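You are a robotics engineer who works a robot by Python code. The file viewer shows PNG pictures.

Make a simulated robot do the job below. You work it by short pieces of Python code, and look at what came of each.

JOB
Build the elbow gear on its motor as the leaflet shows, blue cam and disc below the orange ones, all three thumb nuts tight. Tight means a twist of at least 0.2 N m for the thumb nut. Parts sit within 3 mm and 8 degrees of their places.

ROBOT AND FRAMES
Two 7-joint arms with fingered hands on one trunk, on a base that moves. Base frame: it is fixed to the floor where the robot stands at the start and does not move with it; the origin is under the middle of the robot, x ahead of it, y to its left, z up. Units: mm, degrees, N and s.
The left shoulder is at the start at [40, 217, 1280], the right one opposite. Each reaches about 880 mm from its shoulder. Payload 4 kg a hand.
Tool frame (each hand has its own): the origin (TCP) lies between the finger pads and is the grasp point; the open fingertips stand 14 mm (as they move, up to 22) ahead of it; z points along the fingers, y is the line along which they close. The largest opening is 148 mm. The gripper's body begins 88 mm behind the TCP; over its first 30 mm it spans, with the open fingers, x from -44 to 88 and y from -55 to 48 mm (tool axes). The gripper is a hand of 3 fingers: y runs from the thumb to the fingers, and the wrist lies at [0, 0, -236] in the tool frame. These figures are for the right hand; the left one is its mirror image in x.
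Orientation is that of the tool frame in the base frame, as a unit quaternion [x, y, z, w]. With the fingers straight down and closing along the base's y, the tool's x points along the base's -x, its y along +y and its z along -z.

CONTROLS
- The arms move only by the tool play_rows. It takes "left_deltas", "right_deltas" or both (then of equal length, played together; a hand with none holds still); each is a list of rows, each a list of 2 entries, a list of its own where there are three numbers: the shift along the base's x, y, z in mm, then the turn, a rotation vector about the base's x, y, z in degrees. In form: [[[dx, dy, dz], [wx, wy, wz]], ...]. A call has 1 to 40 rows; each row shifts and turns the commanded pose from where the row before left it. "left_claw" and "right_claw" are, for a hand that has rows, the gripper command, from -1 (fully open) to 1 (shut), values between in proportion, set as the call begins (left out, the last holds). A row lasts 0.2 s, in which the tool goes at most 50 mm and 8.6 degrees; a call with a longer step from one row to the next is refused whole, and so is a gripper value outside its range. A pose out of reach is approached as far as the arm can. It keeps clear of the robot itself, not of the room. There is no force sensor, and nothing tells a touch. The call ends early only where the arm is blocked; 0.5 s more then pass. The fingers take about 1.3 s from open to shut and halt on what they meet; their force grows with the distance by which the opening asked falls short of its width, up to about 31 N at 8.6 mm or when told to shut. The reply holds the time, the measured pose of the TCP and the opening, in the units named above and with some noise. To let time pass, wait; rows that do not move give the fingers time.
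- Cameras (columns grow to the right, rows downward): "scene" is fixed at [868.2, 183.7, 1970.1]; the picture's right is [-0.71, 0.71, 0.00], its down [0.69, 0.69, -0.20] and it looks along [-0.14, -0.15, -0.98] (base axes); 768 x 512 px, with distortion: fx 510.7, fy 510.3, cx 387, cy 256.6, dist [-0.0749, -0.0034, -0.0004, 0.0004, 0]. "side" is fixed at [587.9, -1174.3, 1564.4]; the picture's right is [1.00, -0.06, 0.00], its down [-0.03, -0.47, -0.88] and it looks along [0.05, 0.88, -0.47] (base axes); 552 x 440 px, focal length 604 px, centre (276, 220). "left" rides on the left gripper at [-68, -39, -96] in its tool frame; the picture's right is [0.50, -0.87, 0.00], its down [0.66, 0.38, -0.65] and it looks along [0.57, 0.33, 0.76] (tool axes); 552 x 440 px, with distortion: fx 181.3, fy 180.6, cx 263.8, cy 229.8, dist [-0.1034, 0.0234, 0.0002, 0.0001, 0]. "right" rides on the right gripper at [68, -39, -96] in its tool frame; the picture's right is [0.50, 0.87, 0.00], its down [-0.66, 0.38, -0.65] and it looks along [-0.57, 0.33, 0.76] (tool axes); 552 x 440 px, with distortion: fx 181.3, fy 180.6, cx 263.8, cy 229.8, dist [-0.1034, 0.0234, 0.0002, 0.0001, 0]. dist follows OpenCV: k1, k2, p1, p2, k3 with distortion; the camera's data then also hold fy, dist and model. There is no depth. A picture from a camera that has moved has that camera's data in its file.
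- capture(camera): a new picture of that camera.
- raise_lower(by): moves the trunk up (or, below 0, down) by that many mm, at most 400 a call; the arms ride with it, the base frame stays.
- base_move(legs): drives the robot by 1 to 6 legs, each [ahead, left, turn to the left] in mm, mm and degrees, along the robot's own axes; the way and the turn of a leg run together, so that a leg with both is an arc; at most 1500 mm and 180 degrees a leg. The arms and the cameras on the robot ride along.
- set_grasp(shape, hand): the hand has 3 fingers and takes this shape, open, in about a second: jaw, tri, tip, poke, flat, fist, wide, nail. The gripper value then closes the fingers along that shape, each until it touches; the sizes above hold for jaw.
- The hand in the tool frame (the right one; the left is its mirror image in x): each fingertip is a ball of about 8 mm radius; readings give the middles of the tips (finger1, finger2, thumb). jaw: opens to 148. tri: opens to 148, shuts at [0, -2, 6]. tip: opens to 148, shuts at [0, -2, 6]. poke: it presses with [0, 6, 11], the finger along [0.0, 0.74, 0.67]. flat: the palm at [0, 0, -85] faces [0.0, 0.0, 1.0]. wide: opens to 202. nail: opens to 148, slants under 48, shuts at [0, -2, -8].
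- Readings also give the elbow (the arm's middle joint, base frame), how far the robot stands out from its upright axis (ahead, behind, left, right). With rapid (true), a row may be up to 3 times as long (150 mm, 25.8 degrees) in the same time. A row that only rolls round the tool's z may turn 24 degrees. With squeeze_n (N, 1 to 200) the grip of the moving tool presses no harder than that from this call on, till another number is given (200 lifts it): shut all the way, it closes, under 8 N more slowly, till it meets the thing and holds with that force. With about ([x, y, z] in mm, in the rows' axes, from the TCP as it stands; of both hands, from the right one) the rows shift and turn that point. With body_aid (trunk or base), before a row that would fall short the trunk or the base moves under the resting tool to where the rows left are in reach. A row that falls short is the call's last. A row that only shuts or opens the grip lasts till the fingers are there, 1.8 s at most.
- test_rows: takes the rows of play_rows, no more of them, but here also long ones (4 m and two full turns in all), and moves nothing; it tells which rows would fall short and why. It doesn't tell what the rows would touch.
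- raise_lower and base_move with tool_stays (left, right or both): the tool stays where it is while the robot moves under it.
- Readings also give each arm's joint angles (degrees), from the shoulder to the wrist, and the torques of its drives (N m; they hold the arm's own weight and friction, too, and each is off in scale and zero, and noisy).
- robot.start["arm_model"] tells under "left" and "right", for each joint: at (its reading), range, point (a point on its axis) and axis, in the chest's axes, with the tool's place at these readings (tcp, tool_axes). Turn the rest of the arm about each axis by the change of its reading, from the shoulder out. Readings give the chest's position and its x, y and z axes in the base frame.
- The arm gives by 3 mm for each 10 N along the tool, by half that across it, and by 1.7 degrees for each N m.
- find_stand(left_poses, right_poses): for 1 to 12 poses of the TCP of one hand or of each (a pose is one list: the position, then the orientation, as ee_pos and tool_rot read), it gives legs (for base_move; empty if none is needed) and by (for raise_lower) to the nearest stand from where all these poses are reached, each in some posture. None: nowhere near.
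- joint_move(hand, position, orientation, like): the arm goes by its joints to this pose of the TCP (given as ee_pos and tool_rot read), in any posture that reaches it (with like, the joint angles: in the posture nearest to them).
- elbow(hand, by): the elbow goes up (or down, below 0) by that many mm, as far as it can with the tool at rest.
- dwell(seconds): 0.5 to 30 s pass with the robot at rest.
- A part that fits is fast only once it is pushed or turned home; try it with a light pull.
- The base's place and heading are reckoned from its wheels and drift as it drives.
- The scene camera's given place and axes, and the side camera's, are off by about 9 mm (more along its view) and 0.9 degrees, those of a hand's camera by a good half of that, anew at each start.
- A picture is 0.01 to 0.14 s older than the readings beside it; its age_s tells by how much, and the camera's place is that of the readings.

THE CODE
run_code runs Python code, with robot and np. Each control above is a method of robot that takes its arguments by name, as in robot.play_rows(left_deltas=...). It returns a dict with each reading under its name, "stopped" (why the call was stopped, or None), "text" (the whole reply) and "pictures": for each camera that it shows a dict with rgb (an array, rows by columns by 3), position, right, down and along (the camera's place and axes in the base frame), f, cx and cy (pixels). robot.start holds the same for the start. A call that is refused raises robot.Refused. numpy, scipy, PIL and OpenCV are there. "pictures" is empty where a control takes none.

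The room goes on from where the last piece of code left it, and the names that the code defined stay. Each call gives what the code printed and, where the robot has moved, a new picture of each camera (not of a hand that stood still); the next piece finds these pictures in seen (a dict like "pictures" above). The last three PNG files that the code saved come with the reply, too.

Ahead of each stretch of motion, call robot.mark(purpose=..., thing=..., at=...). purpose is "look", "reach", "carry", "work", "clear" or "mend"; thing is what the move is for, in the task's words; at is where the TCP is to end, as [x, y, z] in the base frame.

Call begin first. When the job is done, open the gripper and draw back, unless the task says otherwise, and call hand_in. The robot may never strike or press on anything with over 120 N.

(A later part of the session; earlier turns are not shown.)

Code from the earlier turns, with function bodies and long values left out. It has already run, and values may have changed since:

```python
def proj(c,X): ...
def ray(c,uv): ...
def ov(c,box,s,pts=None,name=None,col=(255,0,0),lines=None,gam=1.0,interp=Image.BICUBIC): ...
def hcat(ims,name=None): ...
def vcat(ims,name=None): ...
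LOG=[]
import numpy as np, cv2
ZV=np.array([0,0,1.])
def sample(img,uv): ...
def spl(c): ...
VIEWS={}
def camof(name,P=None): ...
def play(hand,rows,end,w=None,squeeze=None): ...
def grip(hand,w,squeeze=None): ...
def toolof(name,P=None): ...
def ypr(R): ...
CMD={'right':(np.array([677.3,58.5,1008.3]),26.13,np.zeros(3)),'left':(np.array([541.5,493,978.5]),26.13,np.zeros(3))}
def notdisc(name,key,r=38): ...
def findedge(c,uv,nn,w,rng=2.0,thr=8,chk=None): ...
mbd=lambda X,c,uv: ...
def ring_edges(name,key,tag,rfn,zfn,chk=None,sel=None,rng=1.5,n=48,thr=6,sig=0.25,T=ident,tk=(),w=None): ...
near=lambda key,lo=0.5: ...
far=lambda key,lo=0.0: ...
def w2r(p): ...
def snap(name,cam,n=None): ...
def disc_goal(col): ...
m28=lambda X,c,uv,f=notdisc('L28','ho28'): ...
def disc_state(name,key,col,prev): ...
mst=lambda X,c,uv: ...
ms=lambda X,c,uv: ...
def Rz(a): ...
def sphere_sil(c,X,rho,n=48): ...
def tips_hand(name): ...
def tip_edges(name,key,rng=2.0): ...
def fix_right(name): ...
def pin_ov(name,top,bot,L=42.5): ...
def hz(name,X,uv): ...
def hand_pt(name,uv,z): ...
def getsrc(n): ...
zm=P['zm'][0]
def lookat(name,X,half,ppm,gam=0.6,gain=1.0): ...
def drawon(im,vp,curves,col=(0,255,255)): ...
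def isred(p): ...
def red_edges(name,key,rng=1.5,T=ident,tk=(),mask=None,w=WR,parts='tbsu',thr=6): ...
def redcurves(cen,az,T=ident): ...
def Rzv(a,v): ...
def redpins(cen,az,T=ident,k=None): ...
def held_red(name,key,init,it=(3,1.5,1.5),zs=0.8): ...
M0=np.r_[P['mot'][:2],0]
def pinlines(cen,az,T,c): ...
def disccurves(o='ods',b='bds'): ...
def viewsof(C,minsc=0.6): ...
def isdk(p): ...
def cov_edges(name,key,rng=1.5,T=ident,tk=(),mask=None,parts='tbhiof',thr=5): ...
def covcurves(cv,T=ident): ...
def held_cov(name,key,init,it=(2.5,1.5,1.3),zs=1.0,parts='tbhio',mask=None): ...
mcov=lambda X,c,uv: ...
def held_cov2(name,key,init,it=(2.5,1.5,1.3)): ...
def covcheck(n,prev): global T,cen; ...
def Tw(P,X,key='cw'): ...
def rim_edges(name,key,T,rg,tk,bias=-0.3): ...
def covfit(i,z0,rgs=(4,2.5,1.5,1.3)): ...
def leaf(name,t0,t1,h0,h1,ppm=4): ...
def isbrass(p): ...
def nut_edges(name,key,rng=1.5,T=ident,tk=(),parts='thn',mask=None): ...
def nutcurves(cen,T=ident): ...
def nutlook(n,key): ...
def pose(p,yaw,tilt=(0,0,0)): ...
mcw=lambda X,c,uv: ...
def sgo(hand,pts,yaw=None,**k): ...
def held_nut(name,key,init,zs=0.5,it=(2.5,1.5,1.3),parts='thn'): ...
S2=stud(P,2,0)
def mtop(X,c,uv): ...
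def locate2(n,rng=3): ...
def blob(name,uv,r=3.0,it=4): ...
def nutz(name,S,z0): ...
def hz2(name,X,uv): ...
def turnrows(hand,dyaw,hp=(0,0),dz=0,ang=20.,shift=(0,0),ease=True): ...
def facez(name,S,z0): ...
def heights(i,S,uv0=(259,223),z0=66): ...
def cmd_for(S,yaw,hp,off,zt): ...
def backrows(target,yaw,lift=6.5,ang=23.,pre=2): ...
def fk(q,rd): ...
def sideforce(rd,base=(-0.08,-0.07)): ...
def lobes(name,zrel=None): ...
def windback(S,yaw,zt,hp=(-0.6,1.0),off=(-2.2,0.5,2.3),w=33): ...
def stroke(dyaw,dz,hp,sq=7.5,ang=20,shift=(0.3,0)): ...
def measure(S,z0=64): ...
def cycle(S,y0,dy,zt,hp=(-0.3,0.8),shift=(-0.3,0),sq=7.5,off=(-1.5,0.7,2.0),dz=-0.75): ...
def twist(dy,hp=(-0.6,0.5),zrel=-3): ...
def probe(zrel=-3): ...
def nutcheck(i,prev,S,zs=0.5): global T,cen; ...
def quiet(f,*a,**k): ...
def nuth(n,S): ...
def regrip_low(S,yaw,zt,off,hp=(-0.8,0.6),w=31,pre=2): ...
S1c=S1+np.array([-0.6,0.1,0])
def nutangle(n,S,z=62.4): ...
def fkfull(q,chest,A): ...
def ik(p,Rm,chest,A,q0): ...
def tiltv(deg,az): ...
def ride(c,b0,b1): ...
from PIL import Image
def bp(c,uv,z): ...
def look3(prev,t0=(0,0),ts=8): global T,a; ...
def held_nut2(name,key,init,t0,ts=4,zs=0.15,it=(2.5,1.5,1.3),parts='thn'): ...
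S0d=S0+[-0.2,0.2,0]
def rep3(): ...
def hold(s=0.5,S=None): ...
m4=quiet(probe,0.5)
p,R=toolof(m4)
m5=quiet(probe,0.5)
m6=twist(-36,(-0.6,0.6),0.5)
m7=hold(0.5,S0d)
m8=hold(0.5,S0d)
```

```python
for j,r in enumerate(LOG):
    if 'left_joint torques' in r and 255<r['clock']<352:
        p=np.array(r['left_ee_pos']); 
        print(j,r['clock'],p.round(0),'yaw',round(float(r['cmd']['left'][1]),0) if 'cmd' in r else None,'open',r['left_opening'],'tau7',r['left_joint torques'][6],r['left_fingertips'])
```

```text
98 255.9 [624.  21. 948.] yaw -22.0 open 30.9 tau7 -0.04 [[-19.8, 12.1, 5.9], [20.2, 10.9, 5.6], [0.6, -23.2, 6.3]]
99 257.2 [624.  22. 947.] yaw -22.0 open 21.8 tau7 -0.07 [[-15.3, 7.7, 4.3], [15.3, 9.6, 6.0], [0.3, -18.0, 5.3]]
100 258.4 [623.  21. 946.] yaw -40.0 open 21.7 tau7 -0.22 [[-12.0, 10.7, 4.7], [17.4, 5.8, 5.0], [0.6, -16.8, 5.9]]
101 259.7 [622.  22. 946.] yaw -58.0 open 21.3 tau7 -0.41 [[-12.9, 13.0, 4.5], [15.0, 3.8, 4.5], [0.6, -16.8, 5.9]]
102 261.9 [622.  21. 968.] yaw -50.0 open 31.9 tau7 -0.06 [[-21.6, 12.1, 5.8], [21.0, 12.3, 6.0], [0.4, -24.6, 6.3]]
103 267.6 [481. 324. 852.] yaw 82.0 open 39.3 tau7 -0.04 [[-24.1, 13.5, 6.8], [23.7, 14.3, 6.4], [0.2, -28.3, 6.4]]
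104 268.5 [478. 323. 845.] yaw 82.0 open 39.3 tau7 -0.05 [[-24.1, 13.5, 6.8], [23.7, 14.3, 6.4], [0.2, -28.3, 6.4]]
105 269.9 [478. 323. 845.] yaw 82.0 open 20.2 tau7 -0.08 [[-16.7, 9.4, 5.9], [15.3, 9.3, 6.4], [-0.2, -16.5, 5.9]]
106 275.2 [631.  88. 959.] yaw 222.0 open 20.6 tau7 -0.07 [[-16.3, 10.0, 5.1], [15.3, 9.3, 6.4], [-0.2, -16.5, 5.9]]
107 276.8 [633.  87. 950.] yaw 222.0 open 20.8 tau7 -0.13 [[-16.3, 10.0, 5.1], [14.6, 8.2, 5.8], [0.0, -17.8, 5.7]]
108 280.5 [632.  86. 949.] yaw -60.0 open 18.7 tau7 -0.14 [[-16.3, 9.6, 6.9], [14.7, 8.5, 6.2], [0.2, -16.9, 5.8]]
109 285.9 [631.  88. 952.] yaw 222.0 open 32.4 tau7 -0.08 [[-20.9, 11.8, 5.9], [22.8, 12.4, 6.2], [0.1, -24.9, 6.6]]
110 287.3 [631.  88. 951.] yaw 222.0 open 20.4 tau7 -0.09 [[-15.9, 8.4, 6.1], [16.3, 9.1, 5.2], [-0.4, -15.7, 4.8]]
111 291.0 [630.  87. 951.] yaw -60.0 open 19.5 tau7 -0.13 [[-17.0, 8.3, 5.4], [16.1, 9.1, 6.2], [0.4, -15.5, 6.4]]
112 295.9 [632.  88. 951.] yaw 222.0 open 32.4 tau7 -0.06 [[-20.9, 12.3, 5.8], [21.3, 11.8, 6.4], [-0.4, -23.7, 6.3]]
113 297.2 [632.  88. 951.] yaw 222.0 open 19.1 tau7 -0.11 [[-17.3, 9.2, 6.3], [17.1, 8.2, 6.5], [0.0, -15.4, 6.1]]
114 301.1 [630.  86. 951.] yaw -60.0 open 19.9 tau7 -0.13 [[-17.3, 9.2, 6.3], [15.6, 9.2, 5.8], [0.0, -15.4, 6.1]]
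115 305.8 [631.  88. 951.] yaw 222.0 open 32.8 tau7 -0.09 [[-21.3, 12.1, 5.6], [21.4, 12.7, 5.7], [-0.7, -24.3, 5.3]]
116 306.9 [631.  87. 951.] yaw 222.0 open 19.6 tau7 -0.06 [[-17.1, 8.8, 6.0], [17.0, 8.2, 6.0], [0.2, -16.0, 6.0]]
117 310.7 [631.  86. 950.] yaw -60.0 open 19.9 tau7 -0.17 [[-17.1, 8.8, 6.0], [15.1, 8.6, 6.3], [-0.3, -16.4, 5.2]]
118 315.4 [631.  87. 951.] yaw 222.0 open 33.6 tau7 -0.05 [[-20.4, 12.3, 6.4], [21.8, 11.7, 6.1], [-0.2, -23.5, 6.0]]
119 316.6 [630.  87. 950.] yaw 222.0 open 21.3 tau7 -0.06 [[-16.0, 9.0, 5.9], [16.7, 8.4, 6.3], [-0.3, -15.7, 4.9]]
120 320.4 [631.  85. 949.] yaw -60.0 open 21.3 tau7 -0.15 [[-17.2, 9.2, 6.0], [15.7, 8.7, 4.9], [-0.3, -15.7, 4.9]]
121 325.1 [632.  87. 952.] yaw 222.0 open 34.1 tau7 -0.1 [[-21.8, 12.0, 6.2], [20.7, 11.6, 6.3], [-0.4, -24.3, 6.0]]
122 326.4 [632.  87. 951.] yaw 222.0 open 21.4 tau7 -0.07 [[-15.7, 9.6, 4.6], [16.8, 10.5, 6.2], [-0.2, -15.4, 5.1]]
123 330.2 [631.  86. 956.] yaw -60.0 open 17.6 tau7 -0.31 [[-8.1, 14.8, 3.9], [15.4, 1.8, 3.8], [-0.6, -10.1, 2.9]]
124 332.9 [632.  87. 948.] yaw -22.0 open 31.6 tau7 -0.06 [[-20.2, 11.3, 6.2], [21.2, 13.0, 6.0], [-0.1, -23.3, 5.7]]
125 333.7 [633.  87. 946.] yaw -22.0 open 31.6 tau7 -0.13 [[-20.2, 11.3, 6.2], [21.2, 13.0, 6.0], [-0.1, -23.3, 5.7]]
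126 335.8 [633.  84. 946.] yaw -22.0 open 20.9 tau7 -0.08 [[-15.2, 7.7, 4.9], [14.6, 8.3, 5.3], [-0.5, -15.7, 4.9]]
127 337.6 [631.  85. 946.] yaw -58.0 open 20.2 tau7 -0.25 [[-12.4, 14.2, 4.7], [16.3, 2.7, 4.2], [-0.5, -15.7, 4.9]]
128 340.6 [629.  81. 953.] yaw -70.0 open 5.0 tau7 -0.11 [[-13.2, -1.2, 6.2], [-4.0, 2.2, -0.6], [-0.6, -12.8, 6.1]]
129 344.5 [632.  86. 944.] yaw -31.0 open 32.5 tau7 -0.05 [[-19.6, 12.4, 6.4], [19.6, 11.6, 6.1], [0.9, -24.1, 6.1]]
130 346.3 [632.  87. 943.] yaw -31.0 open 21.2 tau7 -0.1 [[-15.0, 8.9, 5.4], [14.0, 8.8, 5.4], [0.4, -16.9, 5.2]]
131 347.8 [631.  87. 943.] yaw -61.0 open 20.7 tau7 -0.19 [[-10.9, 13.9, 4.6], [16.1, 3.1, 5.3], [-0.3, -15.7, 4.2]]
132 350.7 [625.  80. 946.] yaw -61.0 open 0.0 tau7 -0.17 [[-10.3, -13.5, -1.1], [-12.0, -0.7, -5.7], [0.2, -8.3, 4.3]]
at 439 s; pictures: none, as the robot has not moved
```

```python
p0=CMD['left'][0].copy()
tgt=cmd_for(S2,93,(-0.6,0.8),(4.8,-1.4,3.9),62.3)
robot.mark(purpose='reach',thing='thumb nut',at=[float(v) for v in tgt])
d=tgt-p0
rows=[[[0,0,0],[0,0,7]],[[0,0,0],[0,0,7]],[[0,0,4],[0,0,5]],[[0,0,9],[0,0,3]]]
X=[np.array([0,0,13.]),np.r_[d[:2]*0.08,21],np.r_[d[:2]*0.32,25],np.r_[d[:2]*0.68,25],np.r_[d[:2]*0.93,22],np.r_[d[:2],15],np.r_[d[:2],8],np.r_[d[:2],3],d]
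ys=[3,3,3,2,1,0,0,0]
rows+=[[[float(v) for v in b-a],[0,0,float(y)]] for a,b,y in zip(X[:-1],X[1:],ys)]
print(sum(r_[1][2] for r_ in rows)+CMD['left'][1],d)
t=robot.test_rows(left_deltas=rows)['text']; assert 'every row' in t,t
r=play('left',rows,(tgt,93.,np.zeros(3)),w=33)
mA=measure(S2,62.4); p,R=toolof(mA)
print('tool',(p-S2-zm*ZV).round(2),'nut in hand',Rzv(-93,(S2-p)[:2]).round(2),'angles A,B,3',nutangle(mA,S2),nutangle(mA,S1c),nutangle(mA,S0d))
hcat([ov(camof(mA),(170,110,350,290),5,gam=0.7),lookat('D'+mA[1:],M0+(zm+52)*ZV if len(M0)==3 else np.r_[M0,zm+52],75,6,0.6)[0]]).save('b.png')
```

```text
93.0 [-61.4  -24.57   0.2 ]
stopped None t 442.1 base [236.8, -61.8, 3.5] chest [244.1, -65.2, 1068.5]
left [624.3  21.  943.5] yaw,ty,tx [93.24  0.01  0.32] open 33.7 elbow [573.0, 296.6, 1214.0]
   q [115.5, 23.9, -99.4, 117.1, -98.3, 97.4, 59.9] tau [17.01, -0.47, 6.05, -2.92, -0.16, -0.12, -0.05] tips [[-21.6, 12.2, 5.0], [20.9, 12.0, 6.3], [0.1, -23.4, 5.7]]
   rows 12 cmd [620.32  24.18 939.97] 93.0 meas-cmd [ 3.98 -3.18  3.53]
L162 tool from camera [623.85  19.62 944.37] [93.1   0.29  0.34] (reckoned)-cmd [ 4.6  -1.91  4.4 ]
L162 tool [623.77  20.23 943.56] [93.03  0.14  0.26] -cmd [ 4.51 -1.3   3.58] sd [0.11 0.11 0.09]
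162 px [259.58 225.72] hand cam 63.02 [-0.6  -0.01] side face 62.92 side hole (np.float64(62.9), array([-0.14,  0.  ])) tool 61.98 cmd 58.4 read 61.93
tool [ 0.49  0.74 61.98] nut in hand [-0.71  0.52  0.  ] angles A,B,3 (-7.7, 3.33) (4.7, 3.89) (3.7, 1.5)
at 442 s; pictures: scene, left, side, b.png
```

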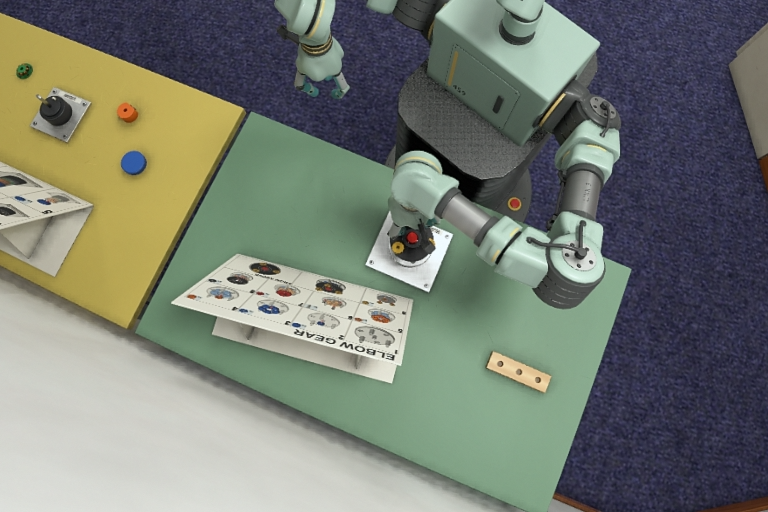

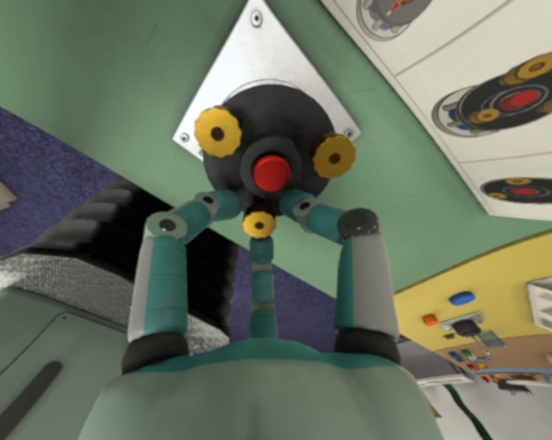

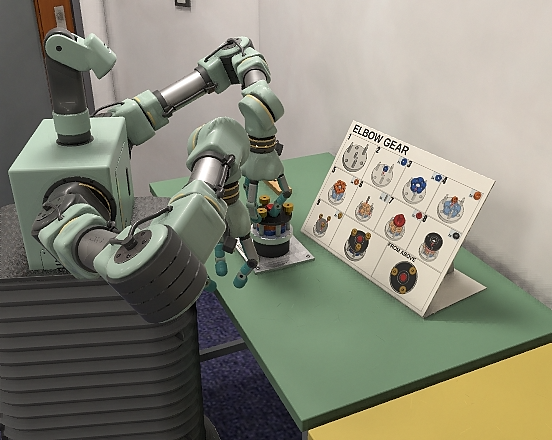

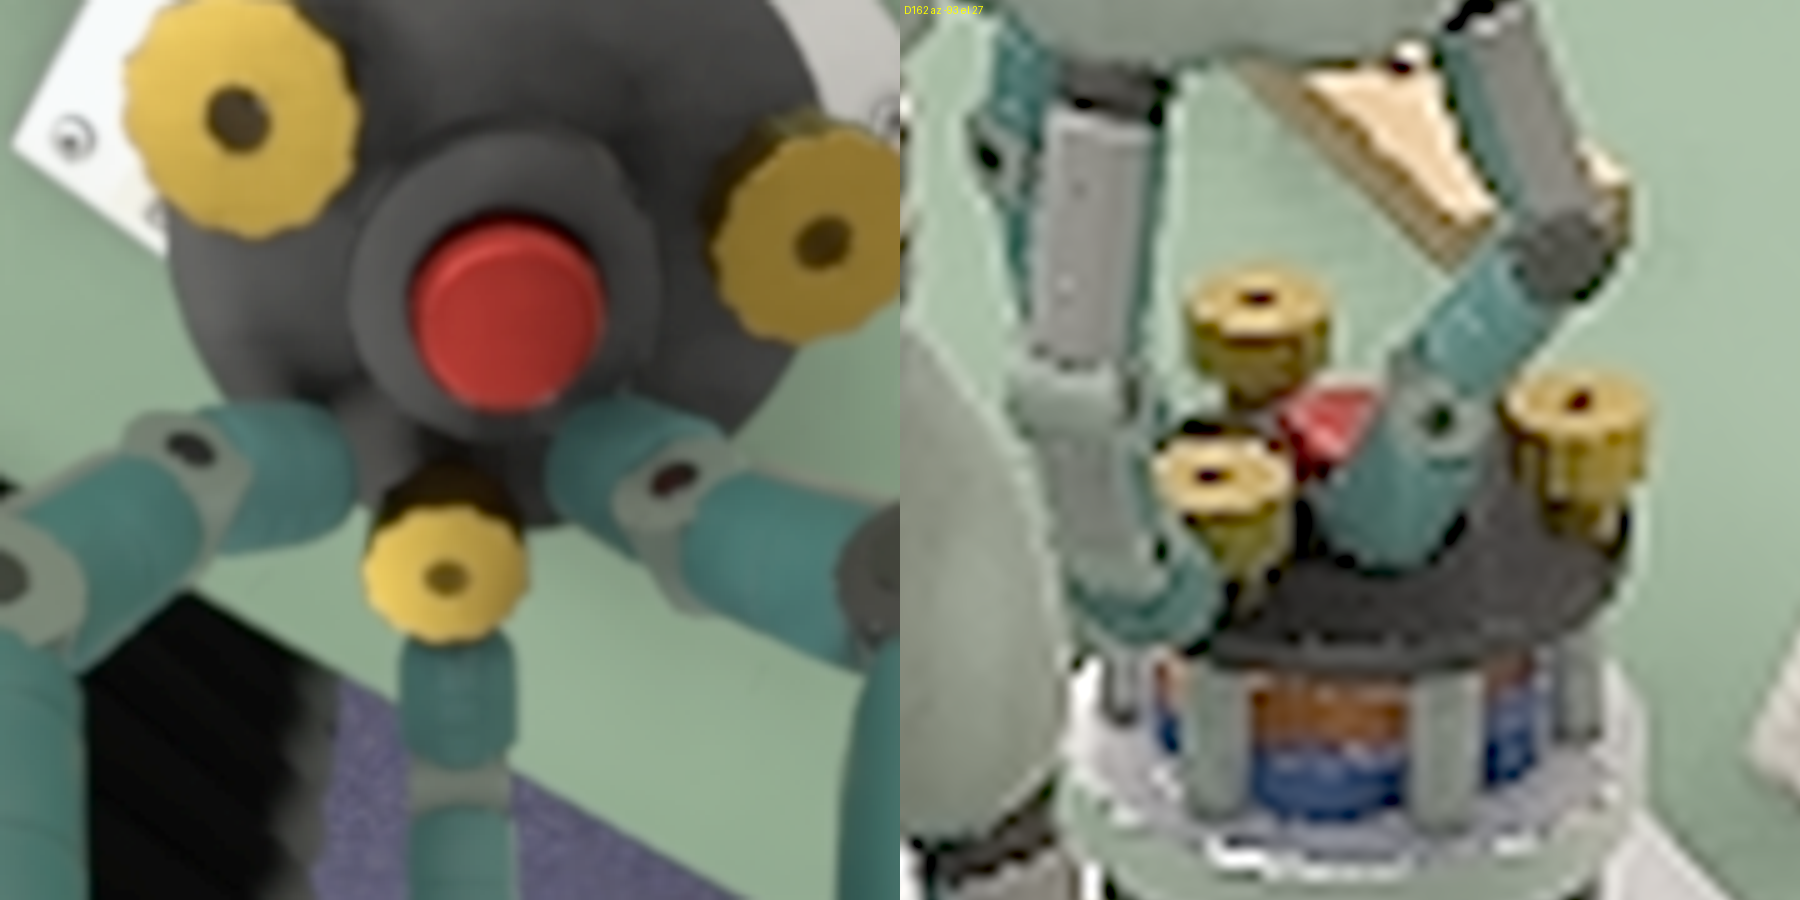

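```python
robot.mark(purpose='work',thing='thumb nut',at=[float(v) for v in CMD['left'][0]])
r=grip('left',13,28)
m1=quiet(probe,0.5); print('closed: angle',nutangle(m1,S2))
m2=quiet(twist,-36,(-0.6,0.6),0.5); print('angle',nutangle(m2,S2),LOG[-1]['left_fingertips'],LOG[-1]['left_opening'])
m3=hold(0.5,S2)
hcat([ov(camof(m),(220,190,295,265),8,gam=0.7) for m in (m1,m2,m3)]).save('b.png')
```

```text
stopped None t 443.2 base [236.8, -61.8, 3.5] chest [244.1, -65.1, 1068.5]
left [623.5  21.  943.8] yaw,ty,tx [93.24  0.18  0.48] open 19.6 elbow [572.0, 293.6, 1214.4]
   q [115.4, 23.9, -99.4, 117.2, -98.3, 97.4, 59.9] tau [17.79, 0.26, 6.4, -3.19, -0.29, -0.1, -0.05] tips [[-14.6, 9.3, 6.0], [14.7, 9.6, 6.1], [-0.1, -15.0, 4.9]]
   rows 1 cmd [620.32  24.18 939.97] 93.0 meas-cmd [ 3.18 -3.18  3.83]
>> L163 tau7 -0.05 yaw lag -0.02 read 0.24 lobes -10.5 2.9 nut angle -7.5 tool z 61.5 F [-0.9 -0.4]
closed: angle (-7.4, 3.0)
>> L164 tau7 -0.29 yaw lag 0.5 read 0.74 lobes 13.2 0.31 nut angle 10.7 tool z 61.6 F [0.5 2.2]
angle (1.3, 0.69) [[-11.9, 10.4, 5.2], [17.5, 6.6, 4.9], [0.2, -14.9, 5.5]] 19.9
>> L165 tau7 -0.2 yaw lag 0.47 read 0.64 lobes 7.0 1.62 nut angle 4.5 tool z 63.0 F [ 1.5 -5.7]
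   angle (5.5, 2.46) [[-13.7, -2.5, 2.9], [11.9, 10.3, 4.4], [0.1, -10.4, 2.7]] 18.9 [19.27, 0.5, 6.37, -2.89, 0.18, 1.1, -0.2]
at 446 s; pictures: scene, left, side, b.png
```

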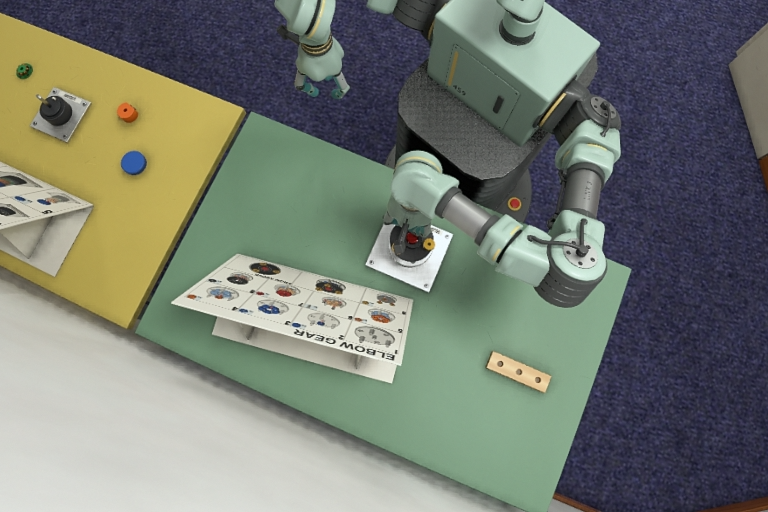

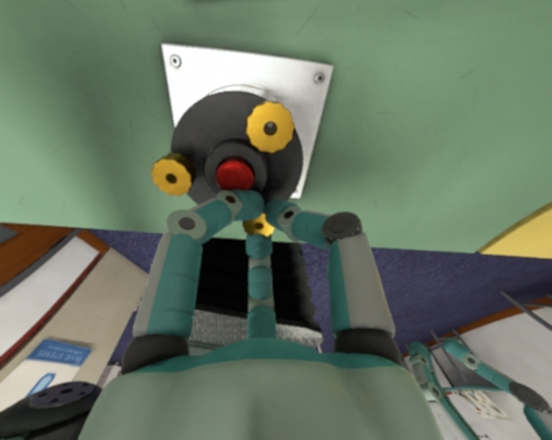

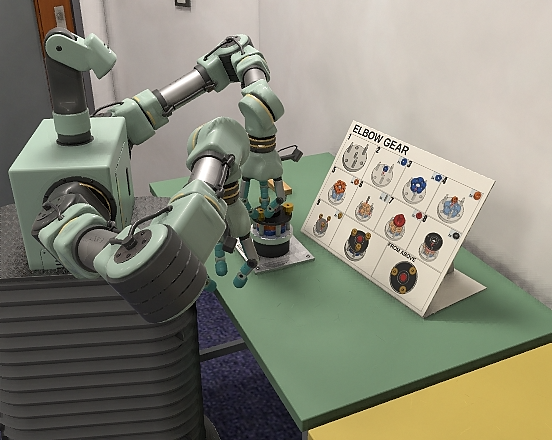

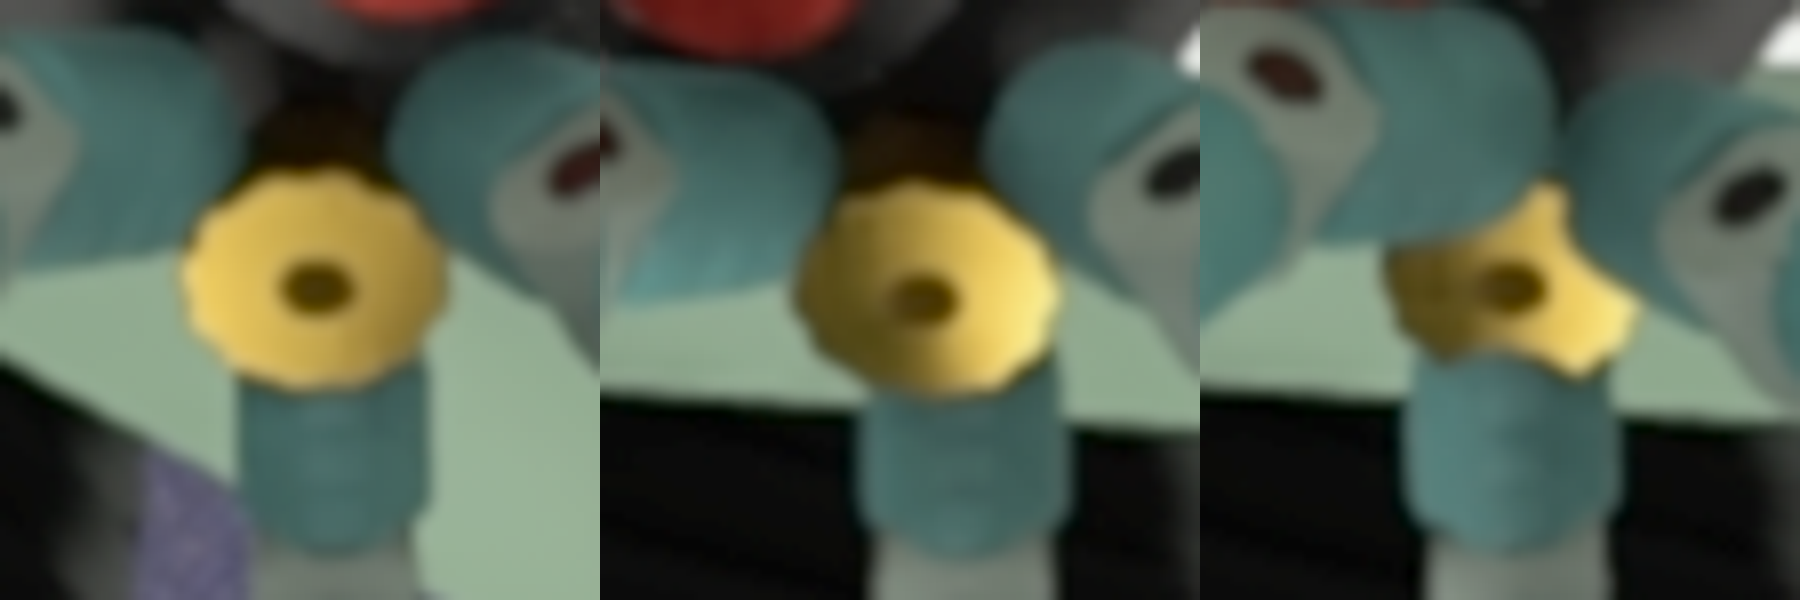

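```python
for r in LOG[-12:]:
    print(r['clock'],np.array(r['left_ee_pos']).round(1),'open',r['left_opening'],'tau',r['left_joint torques'][4:],r['left_fingertips'])
r=robot.capture(camera='left'); print({k:v for k,v in r.items() if k not in('pictures',)})
for m in ('L163','L164','L165'): print(m,{k:v for k,v in VIEWS[m].items() if k not in('rgb','read','img','spl') and np.size(v)<8})
print([k for k in VIEWS if k.startswith('L1') and 110<int(k[1:4].ljust(3,'0'))<127 and len(k)==4])
for m in ['L%d'%j for j in range(114,126)]:
    if m in VIEWS:
        try: print(m,VIEWS[m]['read']['clock'],VIEWS[m]['read']['left_joint torques'][6],VIEWS[m]['read']['left_opening'],'yaw',round(ypr(toolof(m)[1])[0]),'B',nutangle(m,S1c),'A',nutangle(m,S2))
        except Exception as e: print(m,e)
```

```text
431.7 [686.3  47.  942.4] open 21.9 tau [-0.04, -0.2, -0.11] [[-14.8, 8.1, 5.3], [16.8, 9.7, 4.9], [0.6, -14.8, 5.1]]
433.2 [686.1  45.3 941.9] open 21.9 tau [0.28, -0.04, -0.26] [[-13.6, 11.7, 5.7], [16.9, 7.4, 4.8], [-0.2, -14.1, 3.9]]
433.7 [685.8  45.1 941.9] open 21.9 tau [0.1, 0.04, -0.21] [[-12.8, 10.2, 4.4], [15.8, 9.8, 5.0], [-0.2, -14.1, 3.9]]
435.3 [685.1  47.6 943.3] open 29.2 tau [-0.02, 0.02, -0.14] [[-19.3, 11.7, 6.5], [20.4, 12.4, 5.7], [-0.5, -23.3, 7.0]]
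436.4 [685.8  47.2 943.1] open 21.0 tau [-0.34, -0.06, -0.09] [[-15.9, 8.1, 5.5], [16.0, 9.9, 6.5], [-0.2, -15.9, 5.7]]
438.2 [685.   47.4 942.5] open 20.8 tau [0.23, -0.25, -0.32] [[-9.4, 12.1, 4.1], [18.8, 4.2, 5.4], [-0.2, -15.9, 5.7]]
438.7 [684.7  47.1 942.5] open 20.9 tau [0.09, -0.23, -0.37] [[-11.0, 10.7, 4.6], [18.2, 6.2, 4.8], [-0.2, -15.9, 5.7]]
439.2 [687.2  45.5 943.1] open 20.9 tau [-0.04, -0.36, -0.44] [[-12.1, 11.2, 3.7], [16.9, 5.9, 4.7], [-0.2, -15.9, 5.7]]
442.1 [624.3  21.  943.5] open 33.7 tau [-0.16, -0.12, -0.05] [[-21.6, 12.2, 5.0], [20.9, 12.0, 6.3], [0.1, -23.4, 5.7]]
443.2 [623.5  21.  943.8] open 19.6 tau [-0.29, -0.1, -0.05] [[-14.6, 9.3, 6.0], [14.7, 9.6, 6.1], [-0.1, -15.0, 4.9]]
445.0 [624.2  20.9 943.4] open 19.9 tau [0.08, -0.39, -0.29] [[-11.9, 10.4, 5.2], [17.5, 6.6, 4.9], [0.2, -14.9, 5.5]]
445.5 [626.1  20.1 943.8] open 18.9 tau [0.18, 1.1, -0.2] [[-13.7, -2.5, 2.9], [11.9, 10.3, 4.4], [0.1, -10.4, 2.7]]
{'stopped': None, 'text': 'taken', 'taken': ''}
L163 {'position': array([ 660.3,   91.5, 1039.6]), 'right': array([ 0.89, -0.45, -0.01]), 'down': array([-0.34, -0.68,  0.65]), 'along': array([-0.3 , -0.58, -0.76]), 'f': 181.3, 'cx': 263.8, 'cy': 229.8, 'fy': 180.6, 'dist': array([-0.1 ,  0.02,  0.  ,  0.  ,  0.  ]), 'model': 'radial', 'age_s': 0.028, 'cam': 'left', 'ep': 4, 'name': 'L163'}
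L164 {'position': array([ 693.3,   58. , 1039.2]), 'right': array([ 0.47, -0.88, -0.01]), 'down': array([-0.67, -0.36,  0.65]), 'along': array([-0.58, -0.3 , -0.76]), 'f': 181.3, 'cx': 263.8, 'cy': 229.8, 'fy': 180.6, 'dist': array([-0.1 ,  0.02,  0.  ,  0.  ,  0.  ]), 'model': 'radial', 'age_s': 0.041, 'cam': 'left', 'ep': 4, 'name': 'L164'}
L165 {'position': array([ 693.9,   57.1, 1042.3]), 'right': array([ 0.46, -0.89, -0.  ]), 'down': array([-0.67, -0.35,  0.65]), 'along': array([-0.58, -0.3 , -0.76]), 'f': 181.3, 'cx': 263.8, 'cy': 229.8, 'fy': 180.6, 'dist': array([-0.1 ,  0.02,  0.  ,  0.  ,  0.  ]), 'model': 'radial', 'age_s': 0.017, 'cam': 'left', 'ep': 4, 'name': 'L165'}
['L111', 'L112', 'L113', 'L114', 'L115', 'L116', 'L117', 'L118', 'L119', 'L120', 'L121', 'L122', 'L123', 'L124', 'L125', 'L126']
L114 325.1 -0.1 34.1 yaw -138 B (4.8, 1.25) A (-9.0, 1.05)
L115 326.4 -0.07 21.4 yaw -138 B (5.2, 0.88) A (-9.8, 1.46)
L116 330.2 -0.31 17.6 yaw -60 B (-13.6, 0.81) A (-10.3, 4.43)
L117 332.9 -0.06 31.6 yaw -22 B (-10.5, 0.44) A (-11.5, 1.68)
L118 335.8 -0.08 20.9 yaw -22 B (-10.1, 0.87) A (-11.3, 1.89)
L119 337.6 -0.25 20.2 yaw -57 B (-13.9, 1.51) A (-11.8, 5.63)
L120 340.6 -0.11 5.0 yaw -70 B (-14.0, 0.87) A (-10.8, 5.39)
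L121 344.5 -0.05 32.5 yaw -31 B (13.5, 1.53) A (-9.7, 1.99)
L122 346.3 -0.1 21.2 yaw -31 B (13.3, 1.03) A (-9.6, 2.79)
L123 347.8 -0.19 20.7 yaw -61 B (12.2, 1.91) A (-11.1, 4.22)
L124 350.7 -0.17 0.0 yaw -61 B (2.1, 0.26) A (-13.7, 2.88)
L125 353.1 -0.05 34.1 yaw -53 B (3.5, 1.33) A (-11.4, 5.8)
at 446 s; pictures: none, as the robot has not moved
```

```python
p0=CMD['left'][0].copy()
tgt=cmd_for(S2+[0.2,0.2,0],96,(-0.6,0.8),(4.5,-1.3,3.6),62.2); d=tgt-p0
robot.mark(purpose='mend',thing='thumb nut',at=[float(v) for v in tgt])
zs=[2.5,1.5,0,0,-2,-2+d[2]]; ys=[0,6,8.3,8.3,8.3,8.1]
rows=[[[float(d[0]/6),float(d[1]/6),float(z)],[0,0,float(y)]] for z,y in zip(zs,ys)]
r=play('left',rows,(tgt,96.,np.zeros(3)),w=30)
m4=measure(S2,62.4); p,R=toolof(m4)
print('tool',(p-S2-zm*ZV).round(2),'nut in hand',Rzv(-96,(S2-p)[:2]).round(2),'angles A,B,3',nutangle(m4,S2),nutangle(m4,S1c),nutangle(m4,S0d))
hcat([ov(camof(m),(220,190,295,265),10,gam=0.7) for m in (mA,m4)]).save('b.png')
```

```text
stopped None t 447.3 base [236.8, -61.8, 3.5] chest [244.2, -64.2, 1070.5]
left [624.3  20.5 944.7] yaw,ty,tx [96.49  0.09  0.24] open 28.1 elbow [575.8, 294.3, 1214.7]
   q [115.7, 23.8, -99.7, 117.3, -98.2, 97.0, 63.3] tau [17.11, 0.35, 6.33, -3.23, -0.09, -0.02, -0.04] tips [[-19.4, 4.7, 4.4], [17.3, 12.0, 5.7], [0.6, -17.6, 4.0]]
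   rows 6 cmd [620.78  24.32 940.17] 96.0 meas-cmd [ 3.52 -3.82  4.53]
L166 tool from camera [623.79  17.67 944.52] [96.24  0.03  0.32] (reckoned)-cmd [ 4.08 -4.    4.34]
L166 tool [623.86  20.24 943.92] [96.23  0.    0.26] -cmd [ 4.14 -1.43  3.75] sd [0.11 0.11 0.09]
166 px [259.43 225.29] hand cam 62.84 [-0.58 -0.  ] side face 62.7 side hole (np.float64(62.94), array([-0.2,  0. ])) tool 62.35 cmd 58.6 read 63.13
tool [ 0.58  0.75 62.35] nut in hand [-0.69  0.66  0.  ] angles A,B,3 (-6.4, 2.62) (4.7, 4.19) (4.8, 1.37)
at 447 s; pictures: scene, left, side, b.png
```

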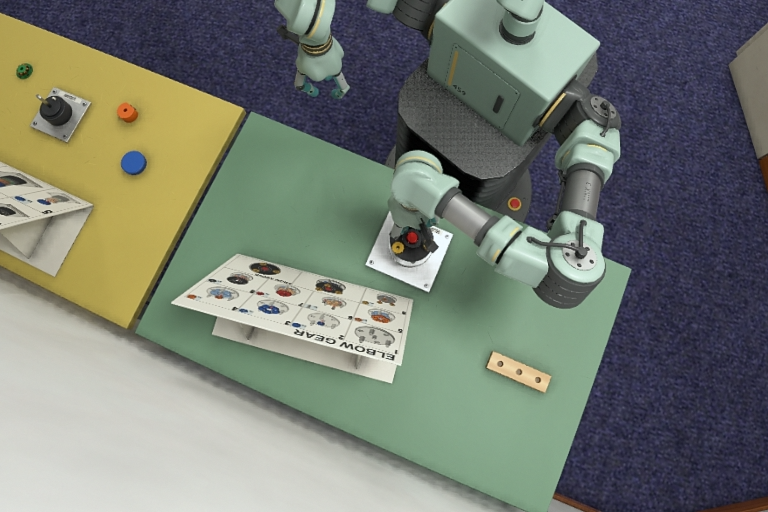

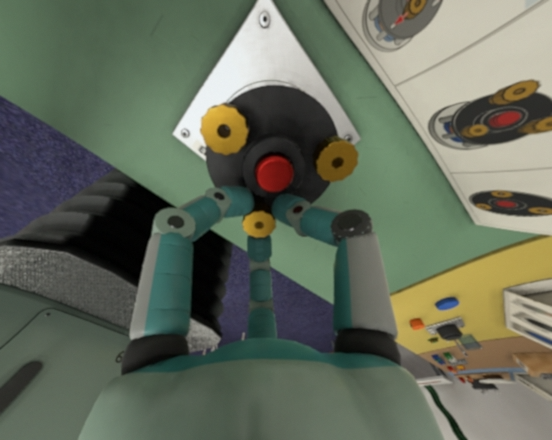

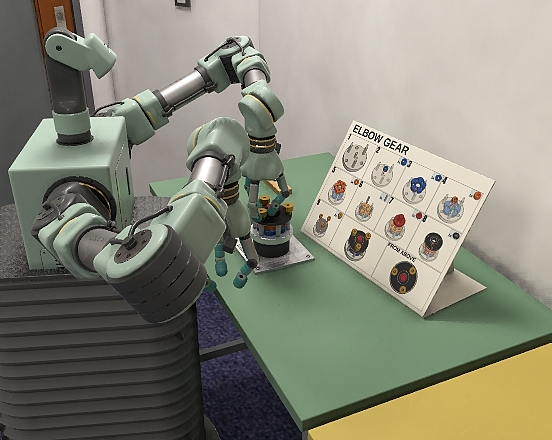

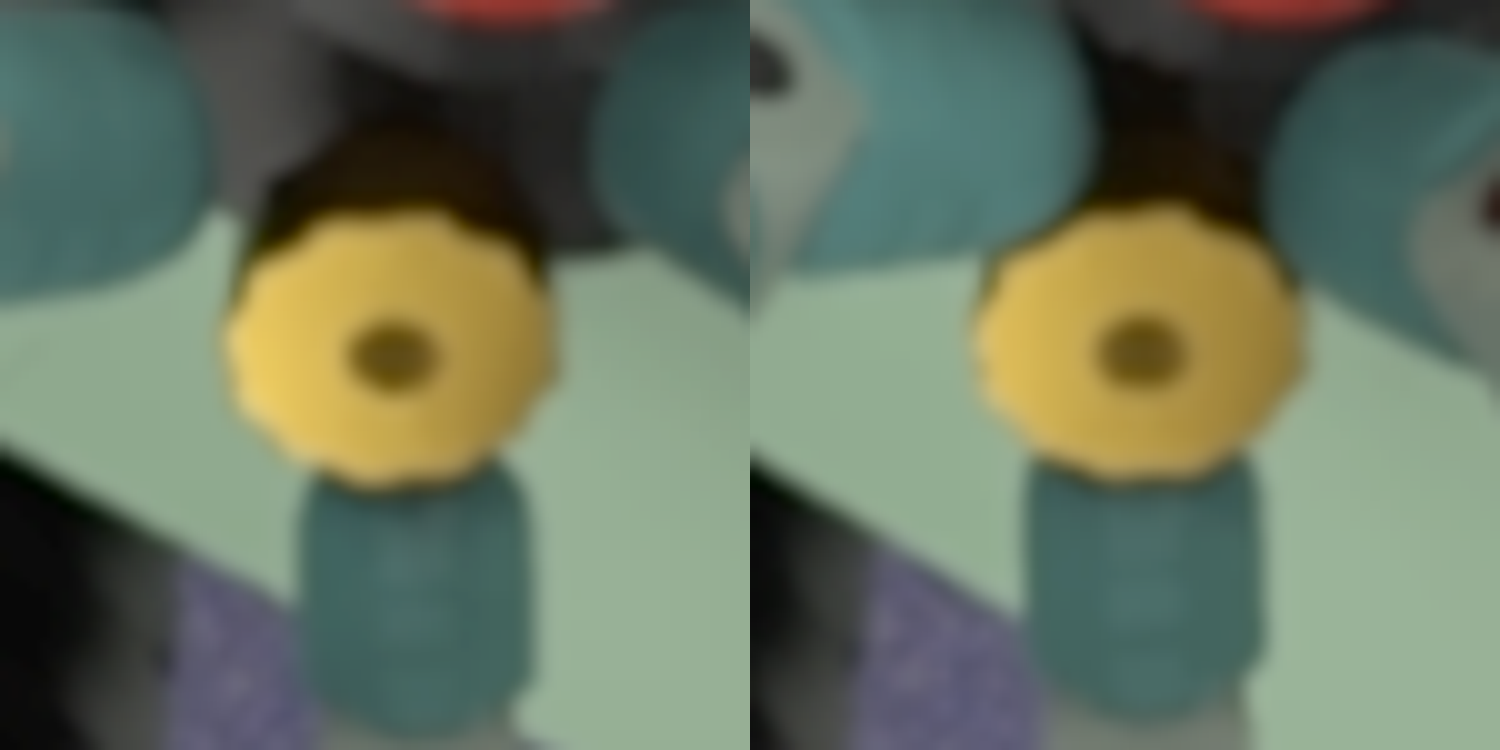

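```python
from PIL import ImageDraw
def rect(n,S,z=62.6,half=17,ppm=11,uv0=None):
    c=camof(n); uv=blob(n,proj(c,S+(zm+z)*ZV)[0],6) if uv0 is None else np.array(uv0,float)
    v=ray(c,uv[None])[0]; cen=c['position']+v*((zm+z-c['position'][2])/v[2])
    g=np.arange(-half,half,1/ppm); X,Y=np.meshgrid(g,-g)
    Q=cen+np.stack([X,Y,0*X],-1)
    col=sample(spl(VIEWS[n]),proj(c,Q.reshape(-1,3)).reshape(len(g),len(g),2))
    col=np.clip(col/ (255. if col.max()>2 else 1.),0,1)**0.7
    im=Image.fromarray((col*255).astype(np.uint8)); dr=ImageDraw.Draw(im)
    for a in range(0,360,30):
        u=np.array([np.cos(np.radians(a)),-np.sin(np.radians(a))]); dr.line([tuple((half+u*14.5)*ppm),tuple((half+u*16.5)*ppm)],fill=(255,0,0))
    dr.text((3,3),n,fill=(255,255,0)); return im
vcat([hcat([rect(m,S2) for m in ('L162','L163','L164','L165','L166')]),hcat([rect(m,S0d) for m in ('L153','L154','L156','L158','L159')]),hcat([rect(m,S0d) for m in ('L160','L161','L162','L166','L157')])]).save('b.png')
```

```text
at 447 s; pictures: b.png
```

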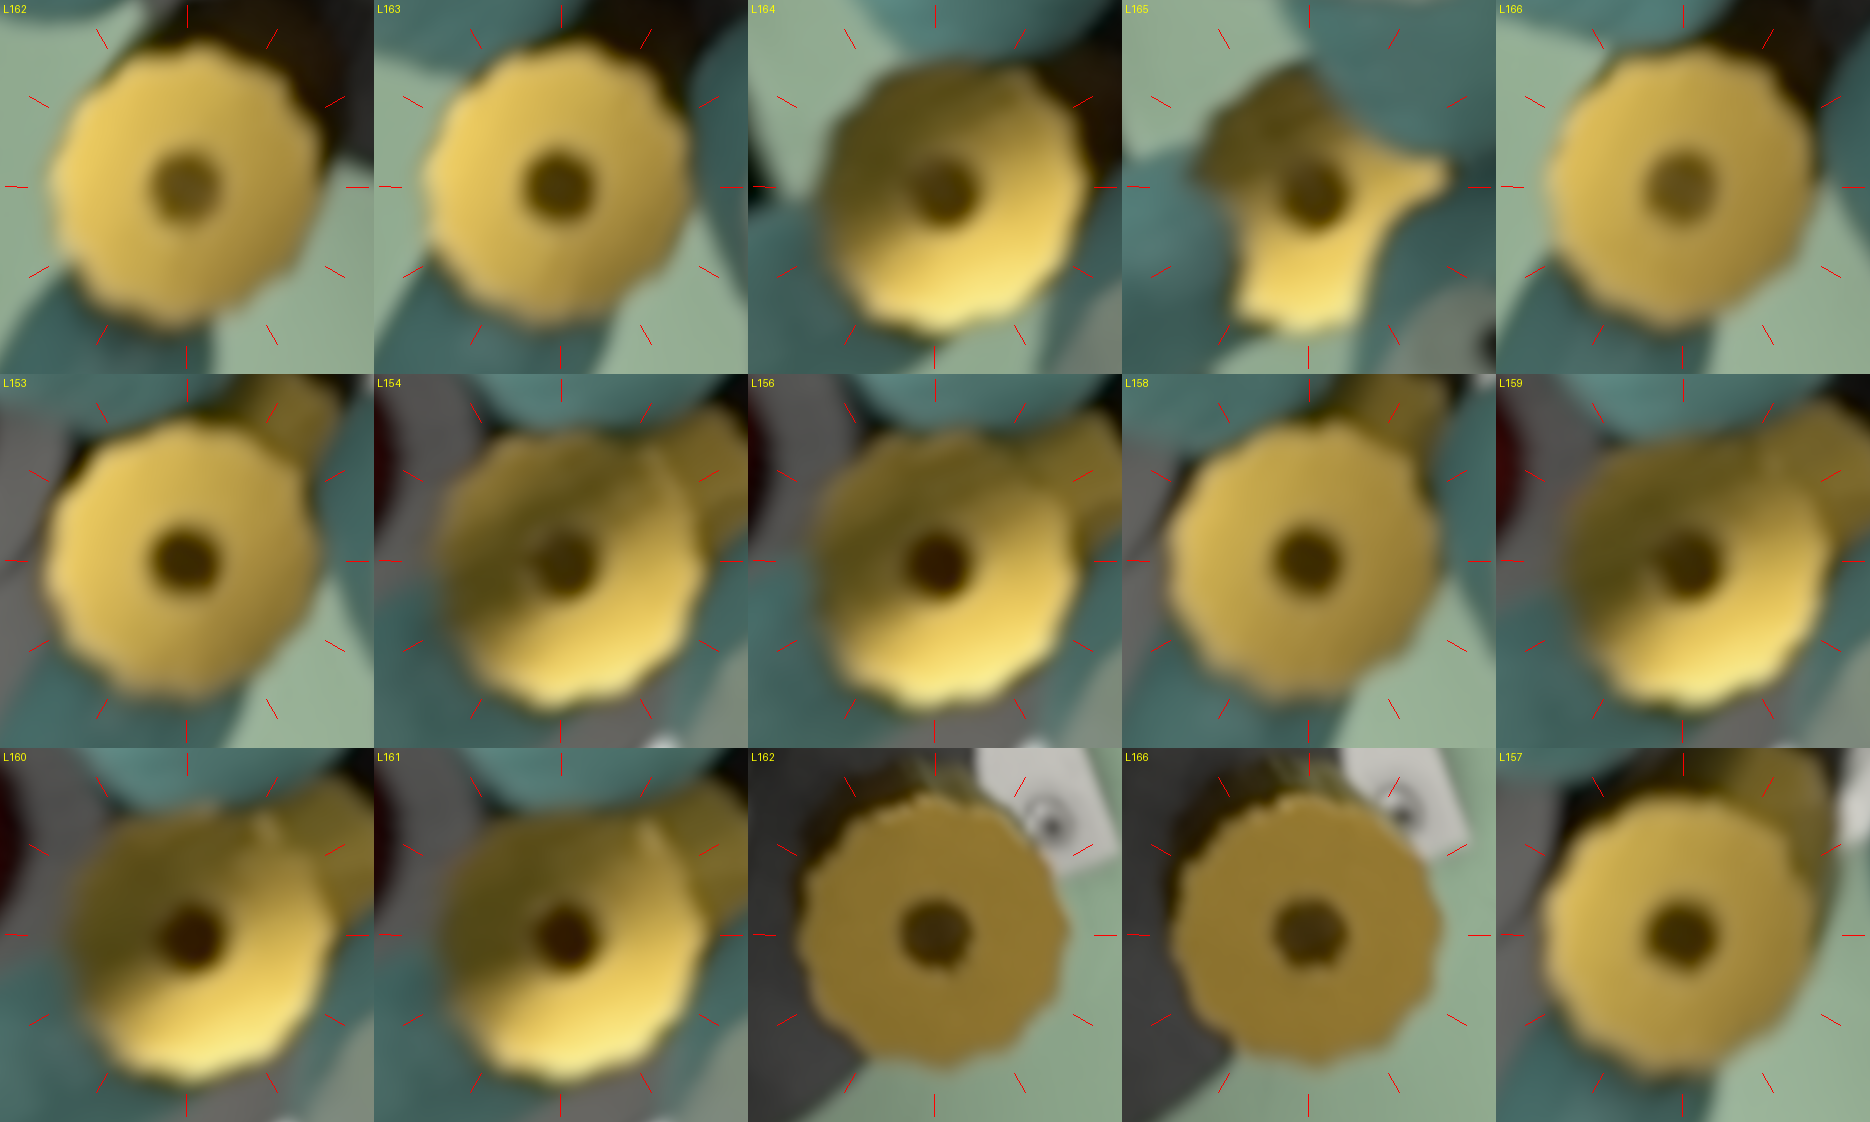

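```python
r=robot.dwell(seconds=0.8); r['cmd']=LOG[-1]['cmd']; LOG.append(r)
print(r['clock'],r['left_fingertips'],r['left_opening'],r['left_joint torques'])
m4=quiet(probe,0.5)
hcat([ov(camof(m),(200,170,320,280),7,gam=0.7) for m in ('L166',m4)]).save('b.png')
```

```text
448.1 [[-20.2, 4.2, 5.2], [17.0, 10.6, 5.1], [0.3, -18.9, 3.5]] 28.8 [17.74, 0.06, 6.17, -3.17, -0.1, -0.06, -0.1]
>> L167 tau7 -0.1 yaw lag 0.15 read 0.49 lobes -12.7 2.99 nut angle -6.5 tool z 62.4 F [-0.1 -0.1]
at 448 s; pictures: scene, side, b.png
```

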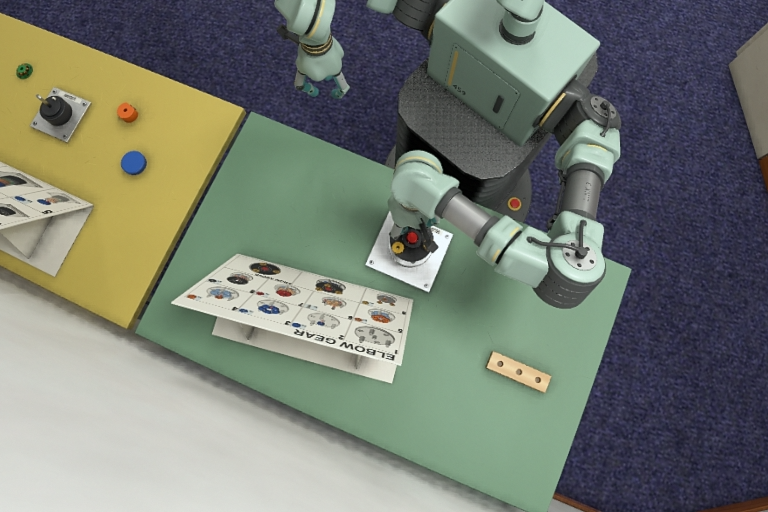

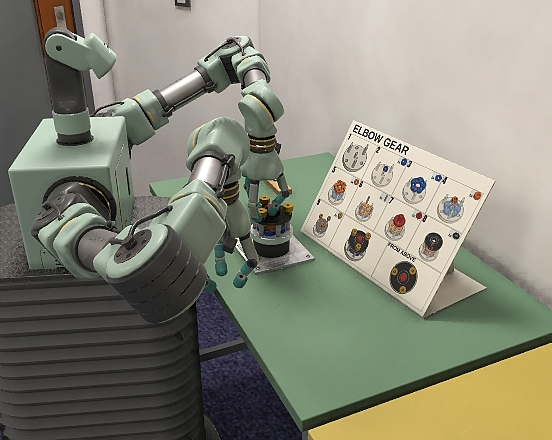

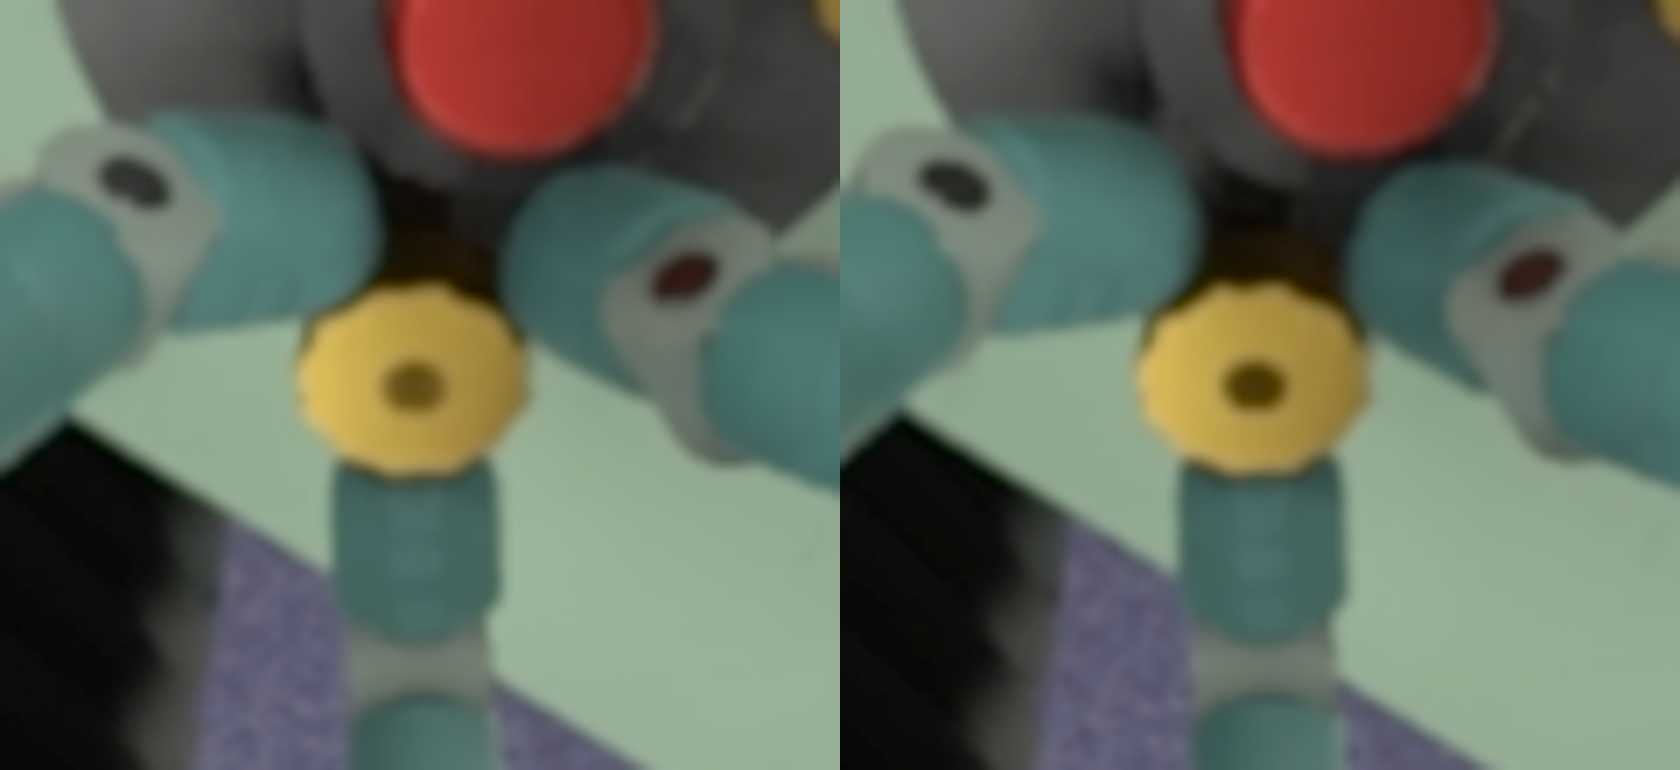

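```python
r=grip('left',35,28)
m4=quiet(probe,0.5); print(nutangle(m4,S2))
hcat([ov(camof(m),(200,170,320,280),7,gam=0.7) for m in ('L167',m4)]).save('b.png')
```

```text
stopped None t 449.0 base [236.8, -61.8, 3.5] chest [244.1, -64.3, 1070.5]
left [624.3  20.4 944.9] yaw,ty,tx [96.32  0.02  0.32] open 35.3 elbow [575.8, 294.3, 1214.7]
   q [115.7, 23.9, -99.7, 117.3, -98.2, 97.0, 63.2] tau [17.49, -0.15, 6.05, -3.09, -0.08, -0.06, -0.1] tips [[-22.4, 13.1, 6.6], [21.9, 12.1, 6.0], [0.5, -26.1, 6.4]]
   rows 1 cmd [620.78  24.32 940.17] 96.0 meas-cmd [ 3.52 -3.92  4.73]
>> L168 tau7 -0.1 yaw lag 0.11 read 0.32 lobes -12.5 2.5 nut angle -6.4 tool z 62.6 F [ 0.  -0.1]
(-6.4, 2.47)
at 449 s; pictures: scene, left, side, b.png
```

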